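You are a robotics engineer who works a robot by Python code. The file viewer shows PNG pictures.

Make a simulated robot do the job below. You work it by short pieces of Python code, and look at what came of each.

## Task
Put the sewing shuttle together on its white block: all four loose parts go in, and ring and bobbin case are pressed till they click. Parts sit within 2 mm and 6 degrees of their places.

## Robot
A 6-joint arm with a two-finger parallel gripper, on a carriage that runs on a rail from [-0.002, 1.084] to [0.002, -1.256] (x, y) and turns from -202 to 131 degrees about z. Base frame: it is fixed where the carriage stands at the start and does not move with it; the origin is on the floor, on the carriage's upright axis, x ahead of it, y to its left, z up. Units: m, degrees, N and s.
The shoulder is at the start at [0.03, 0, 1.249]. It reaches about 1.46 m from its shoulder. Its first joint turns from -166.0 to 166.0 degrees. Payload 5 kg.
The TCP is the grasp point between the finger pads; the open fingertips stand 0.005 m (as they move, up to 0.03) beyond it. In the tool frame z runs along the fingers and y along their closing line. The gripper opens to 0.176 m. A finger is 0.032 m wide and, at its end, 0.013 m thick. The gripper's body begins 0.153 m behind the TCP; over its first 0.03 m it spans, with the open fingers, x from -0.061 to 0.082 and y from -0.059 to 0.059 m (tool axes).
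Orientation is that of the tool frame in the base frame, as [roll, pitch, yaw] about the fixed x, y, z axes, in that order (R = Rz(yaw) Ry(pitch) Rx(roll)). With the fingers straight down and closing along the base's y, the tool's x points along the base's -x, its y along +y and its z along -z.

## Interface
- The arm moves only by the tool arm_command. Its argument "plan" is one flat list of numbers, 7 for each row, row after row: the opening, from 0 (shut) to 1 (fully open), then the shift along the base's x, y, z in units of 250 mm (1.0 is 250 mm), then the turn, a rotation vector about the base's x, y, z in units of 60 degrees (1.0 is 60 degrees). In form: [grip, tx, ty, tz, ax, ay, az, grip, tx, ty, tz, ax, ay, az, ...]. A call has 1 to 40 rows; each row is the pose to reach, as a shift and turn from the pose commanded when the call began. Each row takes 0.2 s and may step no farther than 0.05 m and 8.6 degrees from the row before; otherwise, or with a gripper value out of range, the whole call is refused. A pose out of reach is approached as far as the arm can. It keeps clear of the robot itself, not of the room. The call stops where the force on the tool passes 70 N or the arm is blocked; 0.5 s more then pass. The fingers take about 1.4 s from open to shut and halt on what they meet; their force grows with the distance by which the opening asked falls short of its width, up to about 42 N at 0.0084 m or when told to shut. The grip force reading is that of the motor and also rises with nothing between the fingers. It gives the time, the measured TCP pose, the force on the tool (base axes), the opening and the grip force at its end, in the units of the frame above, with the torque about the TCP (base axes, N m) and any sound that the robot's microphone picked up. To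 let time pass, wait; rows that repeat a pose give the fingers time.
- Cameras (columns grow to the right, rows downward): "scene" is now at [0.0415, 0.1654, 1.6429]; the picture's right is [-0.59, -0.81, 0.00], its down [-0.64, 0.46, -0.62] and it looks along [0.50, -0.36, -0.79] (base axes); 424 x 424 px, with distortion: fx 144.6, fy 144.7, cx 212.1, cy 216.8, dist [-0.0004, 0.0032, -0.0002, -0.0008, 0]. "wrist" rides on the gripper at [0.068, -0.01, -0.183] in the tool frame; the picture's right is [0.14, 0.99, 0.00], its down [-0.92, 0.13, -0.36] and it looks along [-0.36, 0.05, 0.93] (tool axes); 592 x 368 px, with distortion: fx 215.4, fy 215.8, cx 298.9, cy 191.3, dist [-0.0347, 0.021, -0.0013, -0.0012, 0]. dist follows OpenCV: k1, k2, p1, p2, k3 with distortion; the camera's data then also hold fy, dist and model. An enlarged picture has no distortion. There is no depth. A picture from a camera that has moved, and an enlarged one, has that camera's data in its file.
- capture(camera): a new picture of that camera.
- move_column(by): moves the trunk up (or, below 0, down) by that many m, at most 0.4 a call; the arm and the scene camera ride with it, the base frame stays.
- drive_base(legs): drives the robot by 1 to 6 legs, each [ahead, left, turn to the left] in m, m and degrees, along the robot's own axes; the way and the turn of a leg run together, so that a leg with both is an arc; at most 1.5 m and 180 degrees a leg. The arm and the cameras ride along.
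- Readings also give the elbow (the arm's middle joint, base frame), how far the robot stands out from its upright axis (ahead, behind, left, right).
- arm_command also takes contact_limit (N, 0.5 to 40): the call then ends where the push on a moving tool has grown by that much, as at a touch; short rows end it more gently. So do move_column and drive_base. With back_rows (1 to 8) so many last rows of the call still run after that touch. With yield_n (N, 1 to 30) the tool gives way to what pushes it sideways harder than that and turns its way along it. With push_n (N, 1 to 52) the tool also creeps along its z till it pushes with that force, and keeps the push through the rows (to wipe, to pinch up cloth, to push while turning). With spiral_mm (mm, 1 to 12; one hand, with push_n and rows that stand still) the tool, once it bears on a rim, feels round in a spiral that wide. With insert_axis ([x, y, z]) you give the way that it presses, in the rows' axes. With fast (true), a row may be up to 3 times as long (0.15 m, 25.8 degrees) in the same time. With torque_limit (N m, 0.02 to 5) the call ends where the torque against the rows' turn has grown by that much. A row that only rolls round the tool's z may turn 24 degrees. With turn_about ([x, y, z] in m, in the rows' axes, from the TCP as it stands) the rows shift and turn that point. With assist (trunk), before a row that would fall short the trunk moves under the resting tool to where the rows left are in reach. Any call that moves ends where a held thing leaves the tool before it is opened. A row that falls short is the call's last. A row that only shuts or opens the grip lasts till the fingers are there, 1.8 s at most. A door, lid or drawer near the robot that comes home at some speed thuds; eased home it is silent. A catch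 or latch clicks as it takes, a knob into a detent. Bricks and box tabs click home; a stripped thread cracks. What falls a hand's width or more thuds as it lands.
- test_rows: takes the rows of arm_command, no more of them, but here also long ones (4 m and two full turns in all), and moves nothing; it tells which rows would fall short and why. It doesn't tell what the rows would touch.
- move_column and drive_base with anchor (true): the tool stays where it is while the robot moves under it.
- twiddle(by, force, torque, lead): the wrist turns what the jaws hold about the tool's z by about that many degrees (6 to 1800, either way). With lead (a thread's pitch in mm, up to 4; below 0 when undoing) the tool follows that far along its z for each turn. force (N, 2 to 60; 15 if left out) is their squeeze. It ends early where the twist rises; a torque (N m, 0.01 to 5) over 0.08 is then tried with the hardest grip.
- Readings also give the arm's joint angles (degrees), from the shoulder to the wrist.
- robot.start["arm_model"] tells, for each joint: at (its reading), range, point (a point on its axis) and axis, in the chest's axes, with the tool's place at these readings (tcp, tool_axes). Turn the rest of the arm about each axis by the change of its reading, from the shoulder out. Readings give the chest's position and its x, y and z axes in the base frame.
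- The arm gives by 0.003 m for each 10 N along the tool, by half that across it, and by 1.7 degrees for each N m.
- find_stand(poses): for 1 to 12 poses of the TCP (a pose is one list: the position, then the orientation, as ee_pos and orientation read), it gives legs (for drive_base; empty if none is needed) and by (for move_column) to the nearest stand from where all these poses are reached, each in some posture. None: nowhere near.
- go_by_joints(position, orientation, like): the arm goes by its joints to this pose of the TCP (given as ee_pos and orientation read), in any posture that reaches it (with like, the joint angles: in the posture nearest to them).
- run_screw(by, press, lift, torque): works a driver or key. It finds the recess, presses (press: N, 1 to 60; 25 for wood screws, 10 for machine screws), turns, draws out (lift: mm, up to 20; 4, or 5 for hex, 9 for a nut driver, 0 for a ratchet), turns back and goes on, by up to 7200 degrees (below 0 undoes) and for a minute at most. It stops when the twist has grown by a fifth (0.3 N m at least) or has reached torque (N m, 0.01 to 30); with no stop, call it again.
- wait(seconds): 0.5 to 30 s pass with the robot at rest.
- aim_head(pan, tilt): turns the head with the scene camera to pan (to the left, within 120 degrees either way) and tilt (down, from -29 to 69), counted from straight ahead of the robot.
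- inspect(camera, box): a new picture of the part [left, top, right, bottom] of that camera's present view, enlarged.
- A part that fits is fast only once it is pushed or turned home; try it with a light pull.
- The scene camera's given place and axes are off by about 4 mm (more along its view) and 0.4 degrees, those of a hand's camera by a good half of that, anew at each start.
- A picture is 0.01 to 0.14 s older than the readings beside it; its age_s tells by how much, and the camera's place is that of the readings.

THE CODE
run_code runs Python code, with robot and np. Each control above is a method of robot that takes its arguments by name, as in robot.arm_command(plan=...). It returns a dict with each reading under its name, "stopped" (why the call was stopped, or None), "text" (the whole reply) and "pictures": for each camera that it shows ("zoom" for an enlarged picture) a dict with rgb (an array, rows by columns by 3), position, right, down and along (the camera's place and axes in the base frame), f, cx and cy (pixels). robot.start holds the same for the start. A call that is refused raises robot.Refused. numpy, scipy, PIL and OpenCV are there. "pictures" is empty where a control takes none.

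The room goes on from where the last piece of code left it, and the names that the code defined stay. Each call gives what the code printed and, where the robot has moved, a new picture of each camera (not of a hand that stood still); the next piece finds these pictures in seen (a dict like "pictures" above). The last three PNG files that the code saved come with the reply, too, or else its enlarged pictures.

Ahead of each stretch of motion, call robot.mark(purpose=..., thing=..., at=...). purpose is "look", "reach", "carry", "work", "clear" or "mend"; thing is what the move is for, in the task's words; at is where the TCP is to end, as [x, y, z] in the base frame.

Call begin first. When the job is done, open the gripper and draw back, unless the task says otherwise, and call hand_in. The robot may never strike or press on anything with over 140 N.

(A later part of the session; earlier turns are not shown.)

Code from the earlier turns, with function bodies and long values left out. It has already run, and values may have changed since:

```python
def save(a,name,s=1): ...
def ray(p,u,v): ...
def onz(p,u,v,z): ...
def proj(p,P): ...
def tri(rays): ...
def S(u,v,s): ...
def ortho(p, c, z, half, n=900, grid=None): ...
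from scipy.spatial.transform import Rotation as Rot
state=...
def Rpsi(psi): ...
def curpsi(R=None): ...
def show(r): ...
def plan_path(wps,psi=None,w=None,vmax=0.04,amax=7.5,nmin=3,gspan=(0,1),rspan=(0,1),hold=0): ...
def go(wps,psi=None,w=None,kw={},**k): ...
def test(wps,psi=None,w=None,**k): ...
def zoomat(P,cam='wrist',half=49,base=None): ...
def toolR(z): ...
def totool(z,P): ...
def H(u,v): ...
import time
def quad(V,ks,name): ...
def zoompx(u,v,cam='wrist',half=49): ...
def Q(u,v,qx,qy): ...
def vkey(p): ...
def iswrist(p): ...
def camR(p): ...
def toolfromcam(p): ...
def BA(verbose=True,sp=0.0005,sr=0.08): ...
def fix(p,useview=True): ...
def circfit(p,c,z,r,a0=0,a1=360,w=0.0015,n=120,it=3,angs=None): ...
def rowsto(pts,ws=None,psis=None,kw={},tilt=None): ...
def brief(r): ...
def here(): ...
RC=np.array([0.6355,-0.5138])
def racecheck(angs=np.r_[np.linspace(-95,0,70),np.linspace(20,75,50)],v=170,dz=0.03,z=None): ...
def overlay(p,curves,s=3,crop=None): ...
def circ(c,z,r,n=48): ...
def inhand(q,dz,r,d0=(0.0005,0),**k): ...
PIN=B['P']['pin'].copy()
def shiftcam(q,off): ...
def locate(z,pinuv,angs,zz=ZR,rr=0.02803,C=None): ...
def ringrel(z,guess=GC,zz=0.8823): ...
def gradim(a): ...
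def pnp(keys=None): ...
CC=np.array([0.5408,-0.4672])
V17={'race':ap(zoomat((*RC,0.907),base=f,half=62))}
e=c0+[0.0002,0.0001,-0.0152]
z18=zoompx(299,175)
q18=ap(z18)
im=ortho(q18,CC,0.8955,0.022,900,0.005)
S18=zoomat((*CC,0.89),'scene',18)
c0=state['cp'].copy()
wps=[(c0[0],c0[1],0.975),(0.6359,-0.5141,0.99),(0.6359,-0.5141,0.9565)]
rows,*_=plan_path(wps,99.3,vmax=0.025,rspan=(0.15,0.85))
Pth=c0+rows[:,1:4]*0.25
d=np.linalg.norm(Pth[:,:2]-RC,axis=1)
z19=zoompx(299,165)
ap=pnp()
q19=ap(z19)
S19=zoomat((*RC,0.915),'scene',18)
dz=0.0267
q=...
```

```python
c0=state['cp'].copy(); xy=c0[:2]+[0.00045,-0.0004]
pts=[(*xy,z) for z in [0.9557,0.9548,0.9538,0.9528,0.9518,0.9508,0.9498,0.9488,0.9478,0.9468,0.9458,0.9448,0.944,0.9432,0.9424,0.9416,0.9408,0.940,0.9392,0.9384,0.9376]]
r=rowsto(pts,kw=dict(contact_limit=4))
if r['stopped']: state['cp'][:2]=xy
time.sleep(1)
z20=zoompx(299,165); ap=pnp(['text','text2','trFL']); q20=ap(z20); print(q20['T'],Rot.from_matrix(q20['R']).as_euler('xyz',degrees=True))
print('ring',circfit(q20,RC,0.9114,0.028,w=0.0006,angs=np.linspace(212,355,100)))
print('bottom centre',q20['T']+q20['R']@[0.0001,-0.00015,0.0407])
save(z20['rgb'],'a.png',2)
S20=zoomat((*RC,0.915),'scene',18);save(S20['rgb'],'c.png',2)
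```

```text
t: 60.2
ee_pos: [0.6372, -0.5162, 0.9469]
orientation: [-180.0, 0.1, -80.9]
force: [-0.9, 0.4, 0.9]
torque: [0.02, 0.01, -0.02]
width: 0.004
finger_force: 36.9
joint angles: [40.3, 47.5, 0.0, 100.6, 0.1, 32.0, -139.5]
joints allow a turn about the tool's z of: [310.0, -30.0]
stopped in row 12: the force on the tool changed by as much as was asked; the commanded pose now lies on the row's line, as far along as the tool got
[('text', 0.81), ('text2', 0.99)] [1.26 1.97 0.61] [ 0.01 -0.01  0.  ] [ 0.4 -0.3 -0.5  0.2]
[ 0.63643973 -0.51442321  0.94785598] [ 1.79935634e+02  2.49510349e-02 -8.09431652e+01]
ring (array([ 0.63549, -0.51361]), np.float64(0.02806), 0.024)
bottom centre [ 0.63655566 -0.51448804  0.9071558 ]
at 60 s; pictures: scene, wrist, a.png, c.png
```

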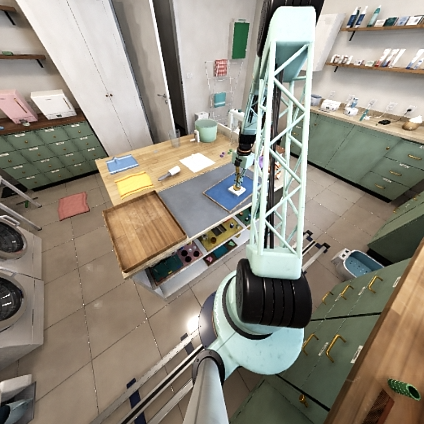

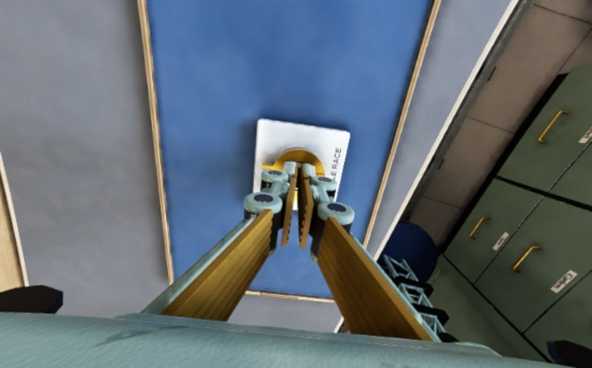

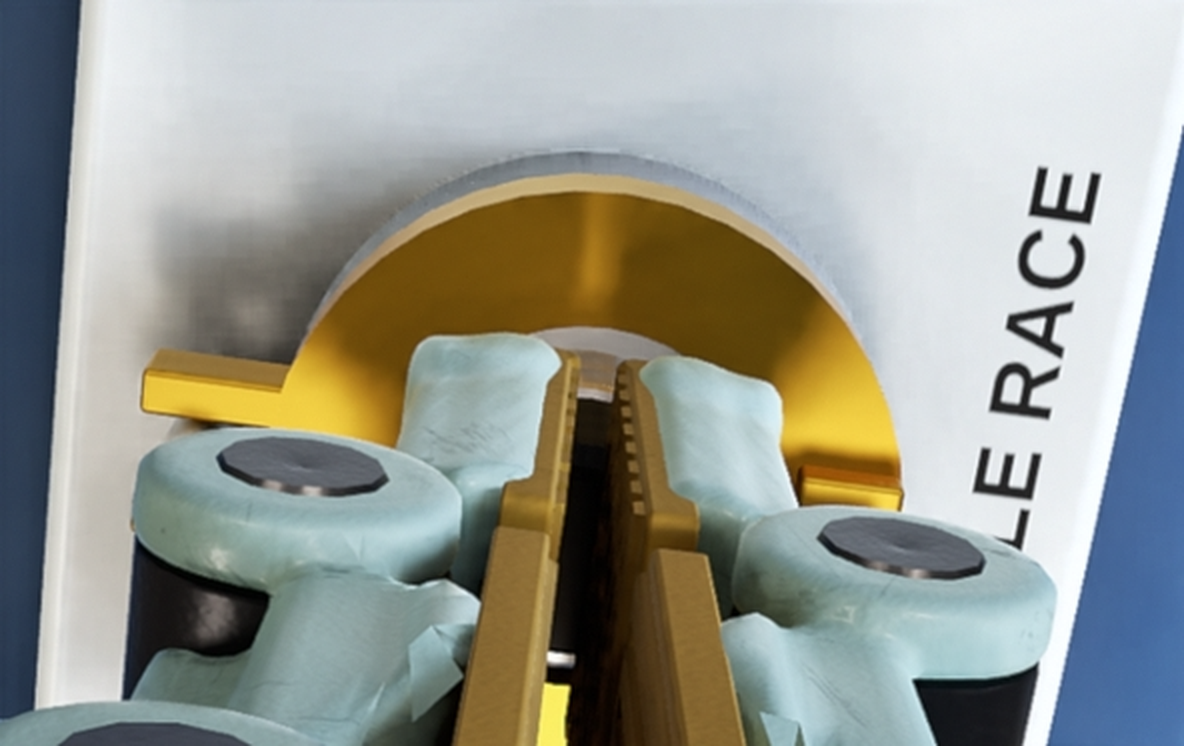

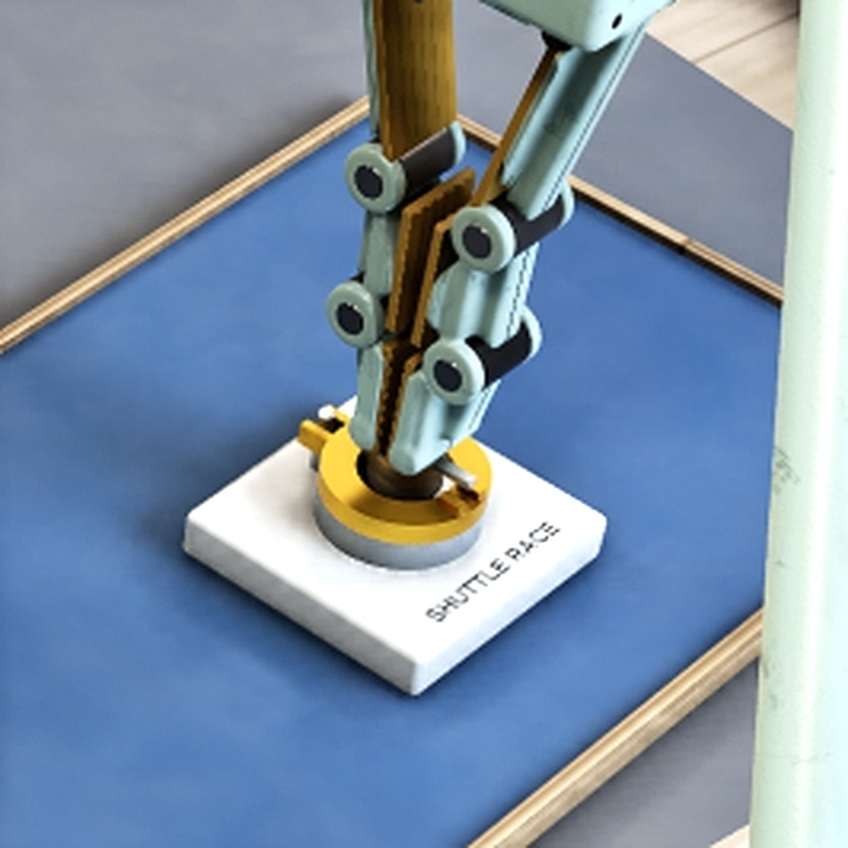

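```python
state['cp']=np.array([0.63656,-0.51455,0.9477]); xy=np.array([0.63585,-0.5140])
pts=[(0.6362,-0.5143,0.9481),(*xy,0.9481)]+[(*xy,z) for z in [0.9476,0.9469,0.9461,0.9452,0.9442,0.9432,0.9424,0.9416,0.9408,0.940,0.9392,0.9384,0.9376]]
r=rowsto(pts,kw=dict(contact_limit=4))
if r['stopped']: state['cp'][:2]=xy
time.sleep(1)
z21=zoompx(299,165); ap=pnp(['text','text2','trFL']); q21=ap(z21); print(q21['T'],Rot.from_matrix(q21['R']).as_euler('xyz',degrees=True))
print('ring',circfit(q21,RC,0.9114,0.028,w=0.0006,angs=np.linspace(212,355,100)))
print('bottom centre',q21['T']+q21['R']@[0.0001,-0.00015,0.0407])
save(z21['rgb'],'a.png',2)
S21=zoomat((*RC,0.915),'scene',18);save(S21['rgb'],'c.png',2)
```

```text
t: 63.2
ee_pos: [0.6357, -0.5141, 0.9414]
orientation: [-180.0, 0.0, -80.9]
force: [-0.9, -0.3, 0.0]
torque: [-0.02, -0.02, -0.03]
width: 0.004
finger_force: 37.1
joint angles: [40.3, 47.8, 0.0, 100.9, 0.0, 31.4, -139.4]
joints allow a turn about the tool's z of: [310.0, -30.0]
heard: snap
stopped in row 13: the force on the tool changed by as much as was asked; the commanded pose now lies on the row's line, as far along as the tool got
[('text', 0.8), ('text2', 0.97)] [ 0.96  0.87 -0.03] [ 0.01 -0.01 -0.  ] [-0. -0. -0. -0.]
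[ 0.63525462 -0.51353326  0.94171775] [-1.79999694e+02  1.20506940e-01 -8.08207315e+01]
ring (array([ 0.63543, -0.51364]), np.float64(0.02802), 0.022)
bottom centre [ 0.63540521 -0.51352351  0.90101763]
at 63 s; pictures: scene, wrist, a.png, c.png
```

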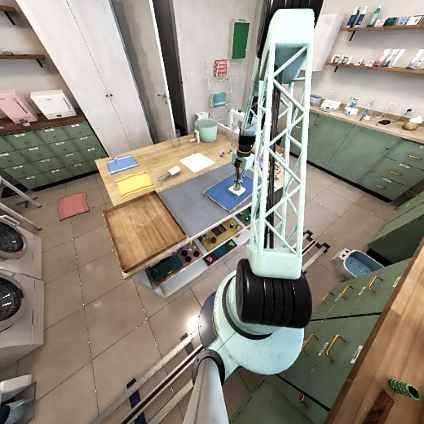

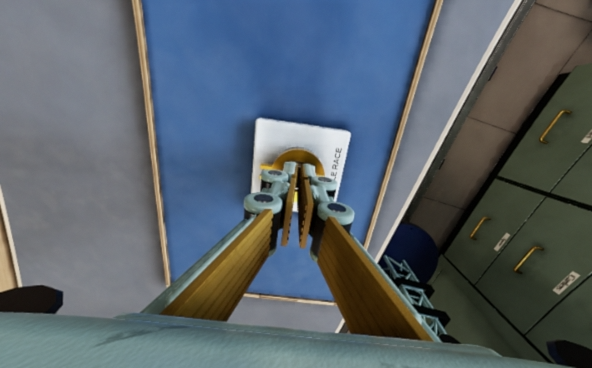

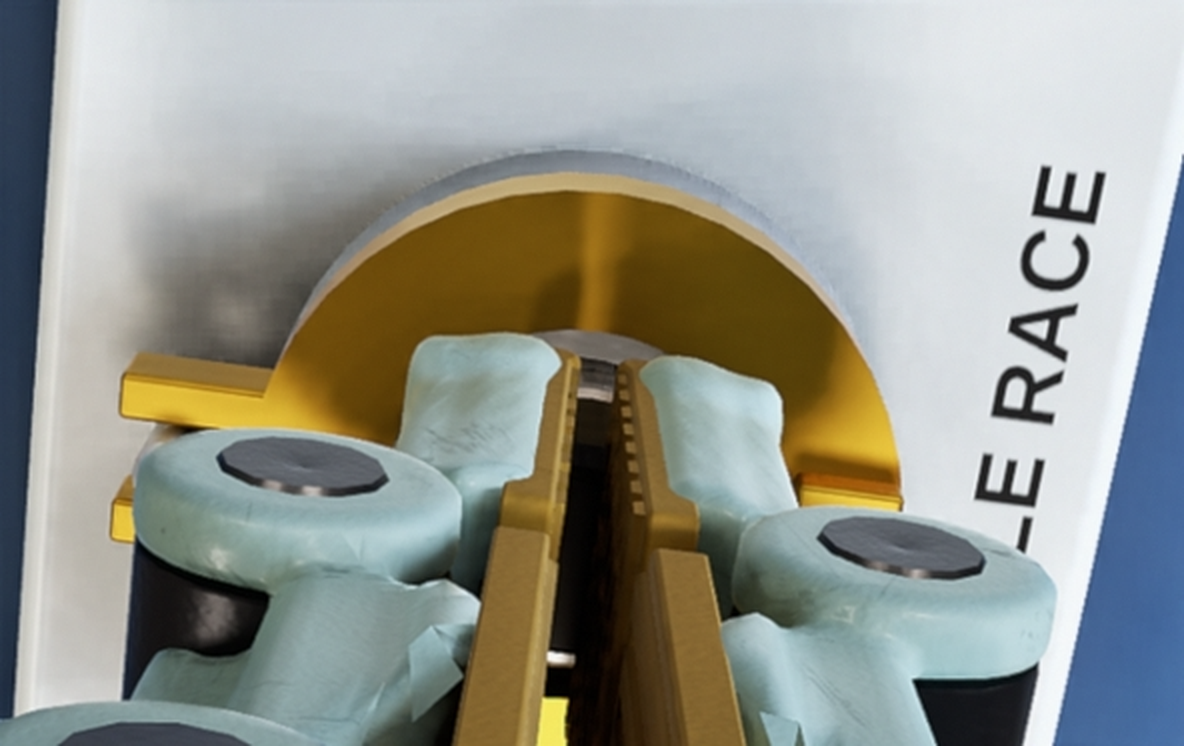

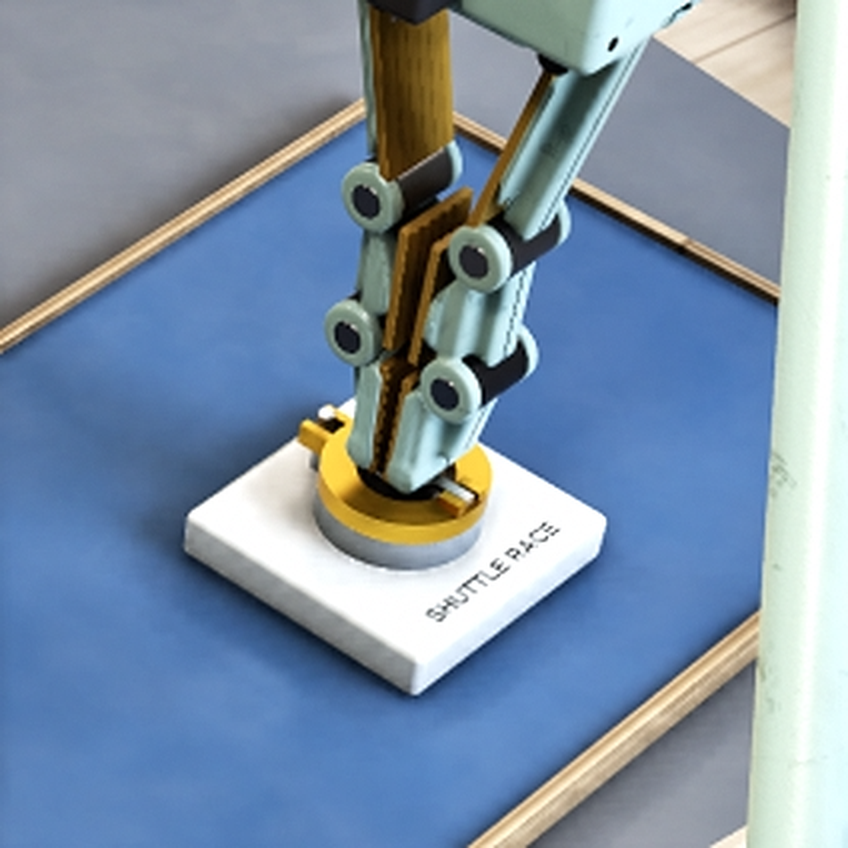

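```python
robot.mark(purpose='work',thing='bobbin case',at=[0.6355,-0.5137,0.9414])
c0=state['cp'].copy(); ccase=c0
r=rowsto([c0+[0,0,d] for d in (-0.0015,-0.003,-0.003,-0.003)])
ap=pnp(['text','text2']); print(ap(zoompx(299,165))['T'])
r=rowsto([c0+[0,0,d] for d in (-0.0012,0.0003,0.0011,0.0011,0.0011)])
ap=pnp(['text','text2']); z22=zoompx(299,165); q22=ap(z22); print(q22['T'])
save(z22['rgb'],'a.png',1.5)
```

```text
t: 64.1
ee_pos: [0.6358, -0.5141, 0.9414]
orientation: [179.9, 0.1, -80.9]
force: [-2.6, 2.2, 8.7]
mean force: [-2.37, 2.04, 7.67]
torque: [0.03, 0.07, -0.02]
width: 0.004
finger_force: 36.9
joint angles: [40.3, 47.9, 0.0, 100.7, -0.1, 31.5, -139.3]
joints allow a turn about the tool's z of: [310.0, -30.0]
[('text', 0.79), ('text2', 0.97)] [0.68 1.94 0.04] [ 0.01 -0.01 -0.  ] [-0. -0. -0. -0.]
[ 0.63507705 -0.5133516   0.94131322]
t: 65.2
ee_pos: [0.6357, -0.5142, 0.9414]
orientation: [179.9, 0.1, -80.9]
force: [-1.0, 4.3, -3.3]
mean force: [-0.81, 4.17, -1.8]
torque: [-0.01, -0.02, -0.03]
width: 0.004
finger_force: 37.1
joint angles: [40.3, 47.8, 0.0, 100.8, 0.0, 31.5, -139.4]
joints allow a turn about the tool's z of: [310.0, -30.0]
[('text', 0.79), ('text2', 0.98)] [0.68 1.94 0.04] [ 0.01 -0.01 -0.  ] [-0. -0. -0. -0.]
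[ 0.63508289 -0.51343721  0.9413422 ]
at 65 s; pictures: scene, wrist, a.png
```

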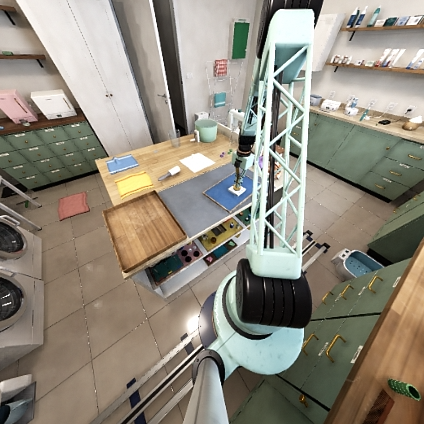

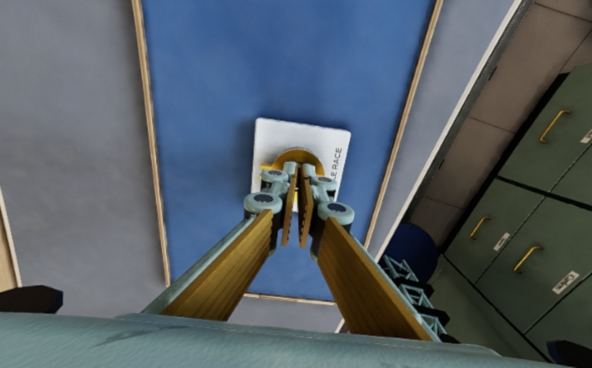

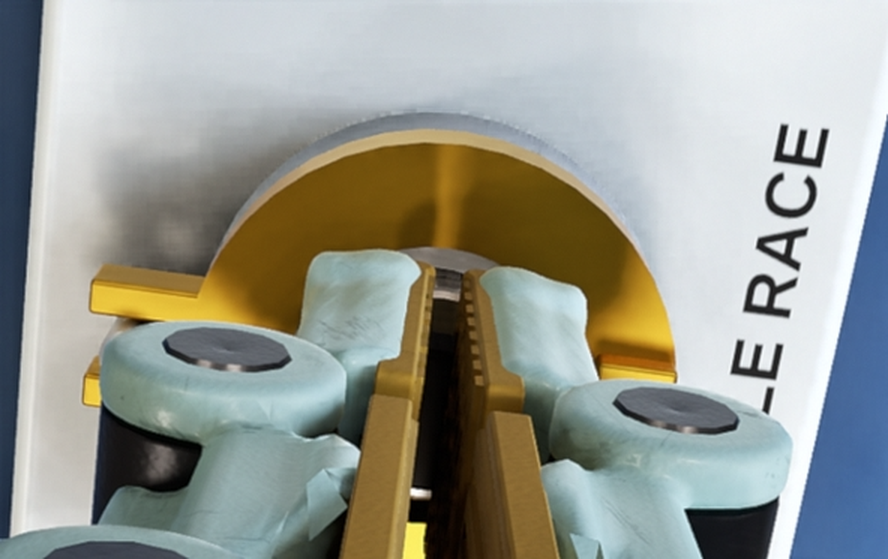

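```python
robot.mark(purpose='clear',thing='bobbin case',at=[0.6355,-0.514,1.05])
r=rowsto([ccase+[0,0.0003,0.0004]],ws=[0.0125])
assert r['width']>0.009
c0=state['cp'].copy()
r=go([(c0[0],c0[1],1.05)],w=0.09,vmax=0.025,gspan=(0.2,1))
time.sleep(1)
f=here(); ap=pnp()
z23=zoomat((*RC,0.91),base=f); q23=ap(z23)
print('ring',circfit(q23,RC,0.9114,0.028,w=0.0007,angs=np.r_[np.linspace(30,170,70),np.linspace(210,350,70)]))
print('case',circfit(q23,RC,0.9147,0.0117,w=0.0006,angs=np.linspace(-150,170,120)))
save(z23['rgb'],'a.png',2); save(ortho(q23,RC+[0.003,0],0.9147,0.04,1000,0.005),'b.png')
S23=zoomat((*RC,0.9),'scene',35);save(S23['rgb'],'c.png',2.5)
```

```text
t: 66.4
ee_pos: [0.6357, -0.5141, 0.9414]
orientation: [-180.0, 0.0, -80.9]
force: [0.0, -0.5, 0.5]
torque: [-0.02, 0.01, -0.01]
width: 0.0118
finger_force: 0.1
joint angles: [40.3, 47.8, 0.0, 100.9, 0.0, 31.4, -139.4]
joints allow a turn about the tool's z of: [310.0, -30.0]
6 rows
t: 68.2
ee_pos: [0.6369, -0.5141, 1.0499]
orientation: [179.9, 0.0, -80.9]
force: [0.5, -0.4, -0.2]
torque: [-0.01, -0.03, 0.0]
width: 0.0901
finger_force: 0.1
joint angles: [40.3, 40.6, 0.0, 99.2, -0.1, 40.3, -139.3]
elbow: [0.3818, -0.2969, 1.7122]
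joints allow a turn about the tool's z of: [310.0, -30.0]
trunk travel left (down, up): [-0.216, 0.134]
robot x, y, heading: [-0.0021, -0.0024, 0.3]
stands out: [0.712, 0.247, 1.314, 1.486]
chest position: [0.0001, -0.0001, 1.2483]
chest axes: [[1.0, 0.0, 0.0], [0.0, 1.0, 0.0], [0.0, 0.0, 1.0]]
head pan, tilt: [-36.0, 51.9]
TCP by camera [ 0.6339 -0.515   1.0506] [ 1.7981e+02  6.0000e-02 -8.0870e+01]
[('text', 0.91), ('text2', 0.97)] [1.47 0.93 0.02] [ 0.01 -0.01  0.  ] [ 0.5 -0.  -0.5 -0. ]
ring (array([ 0.63551, -0.51379]), np.float64(0.02799), 0.039)
case (array([ 0.63543, -0.51371]), np.float64(0.01176), 0.04)
at 68 s; pictures: scene, wrist, a.png, b.png, c.png
```

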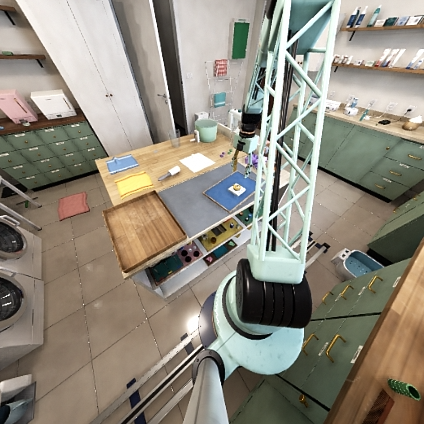

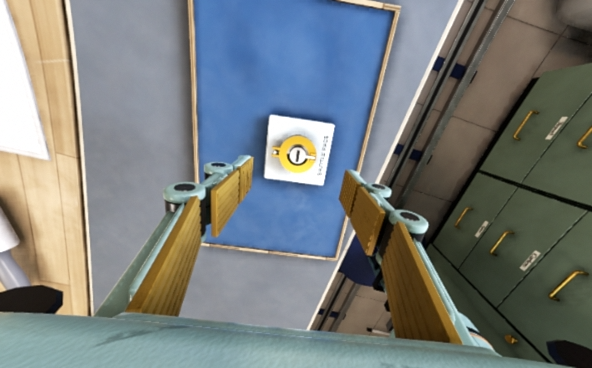

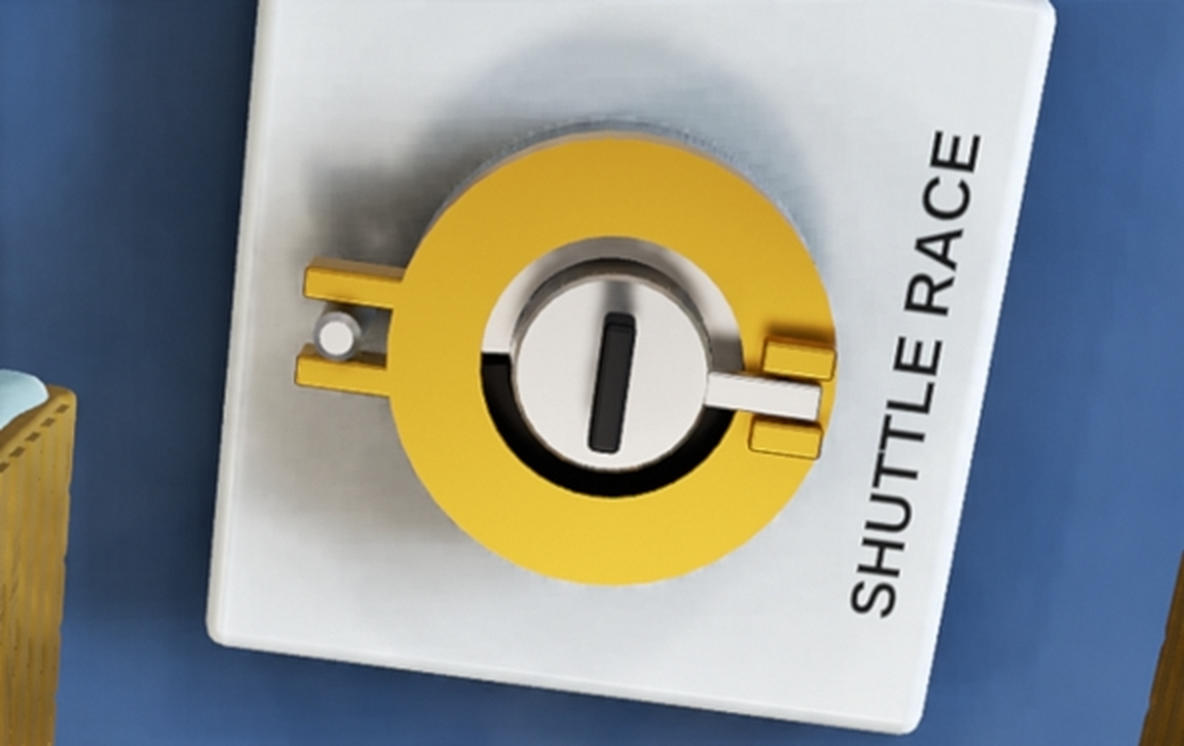

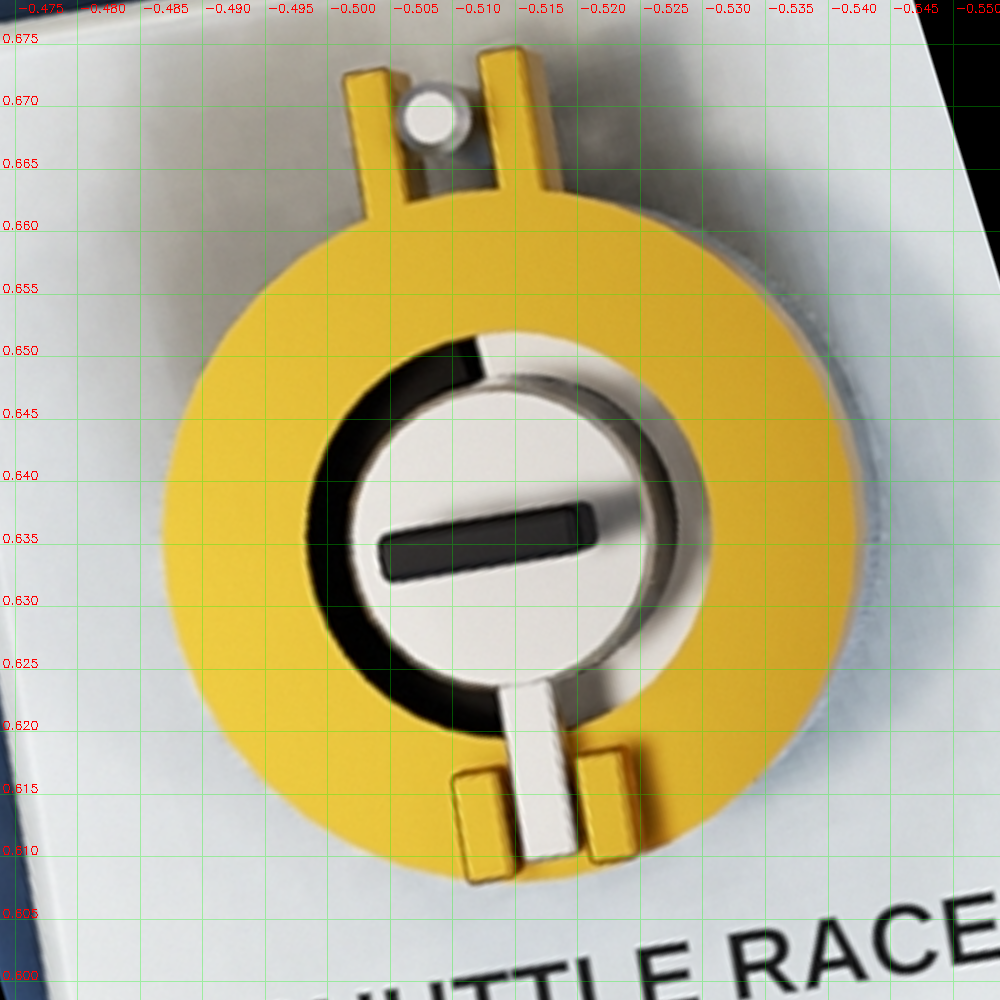

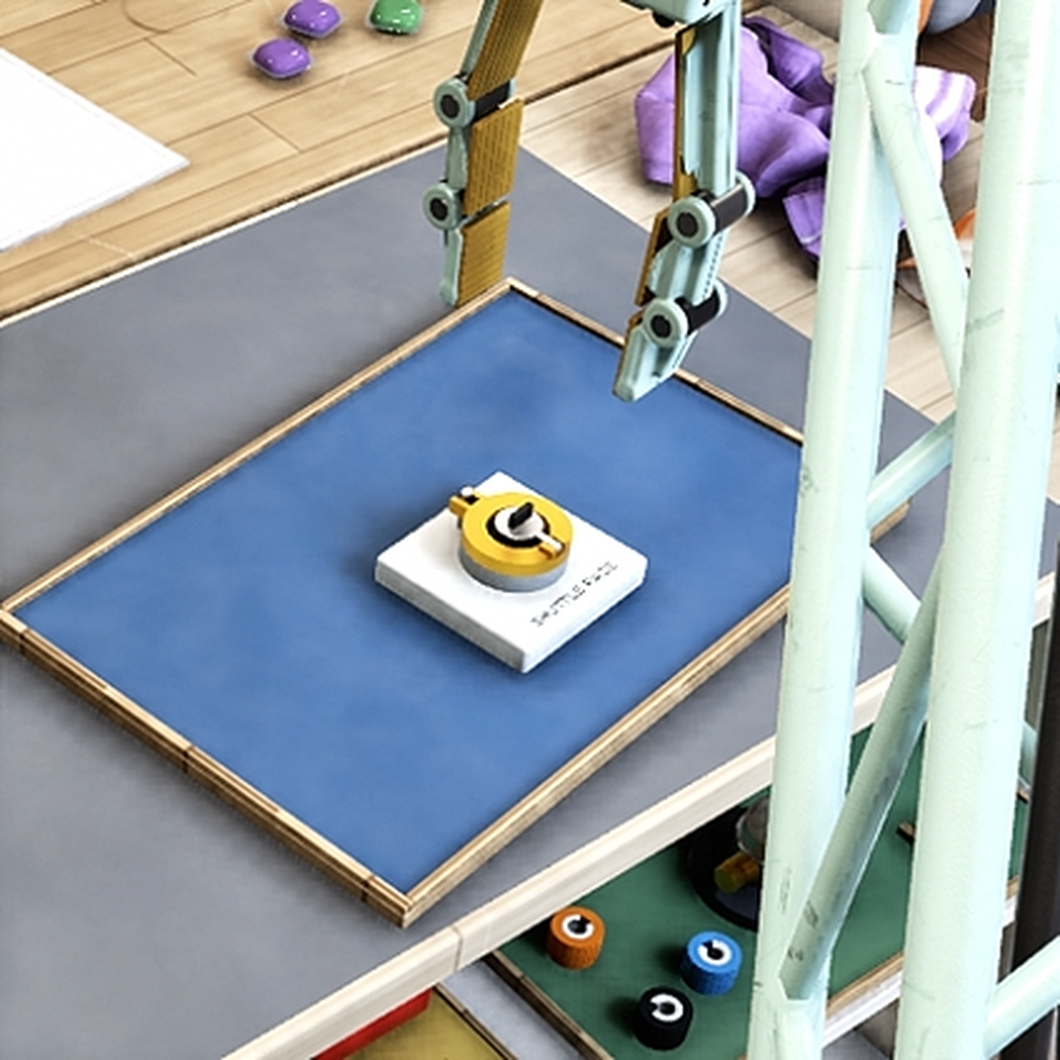

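```python
for uv in [(484,352),(508,353)]:
    P=onz(q23,*S(*uv,2),0.907)[:2]-RC; print(np.degrees(np.arctan2(P[1],P[0])),np.linalg.norm(P))
P=onz(q23,*S(820,403,2),0.9147)[:2]-RC; print('finger',np.degrees(np.arctan2(P[1],P[0]))%360)
```

```text
12.82576920655073 0.016101408287698696
12.38051533418242 0.013083043658031776
finger 189.33112442912588
at 68 s; pictures: none, as the robot has not moved
```

Request:
hand_in()

```text
Handed in.
```

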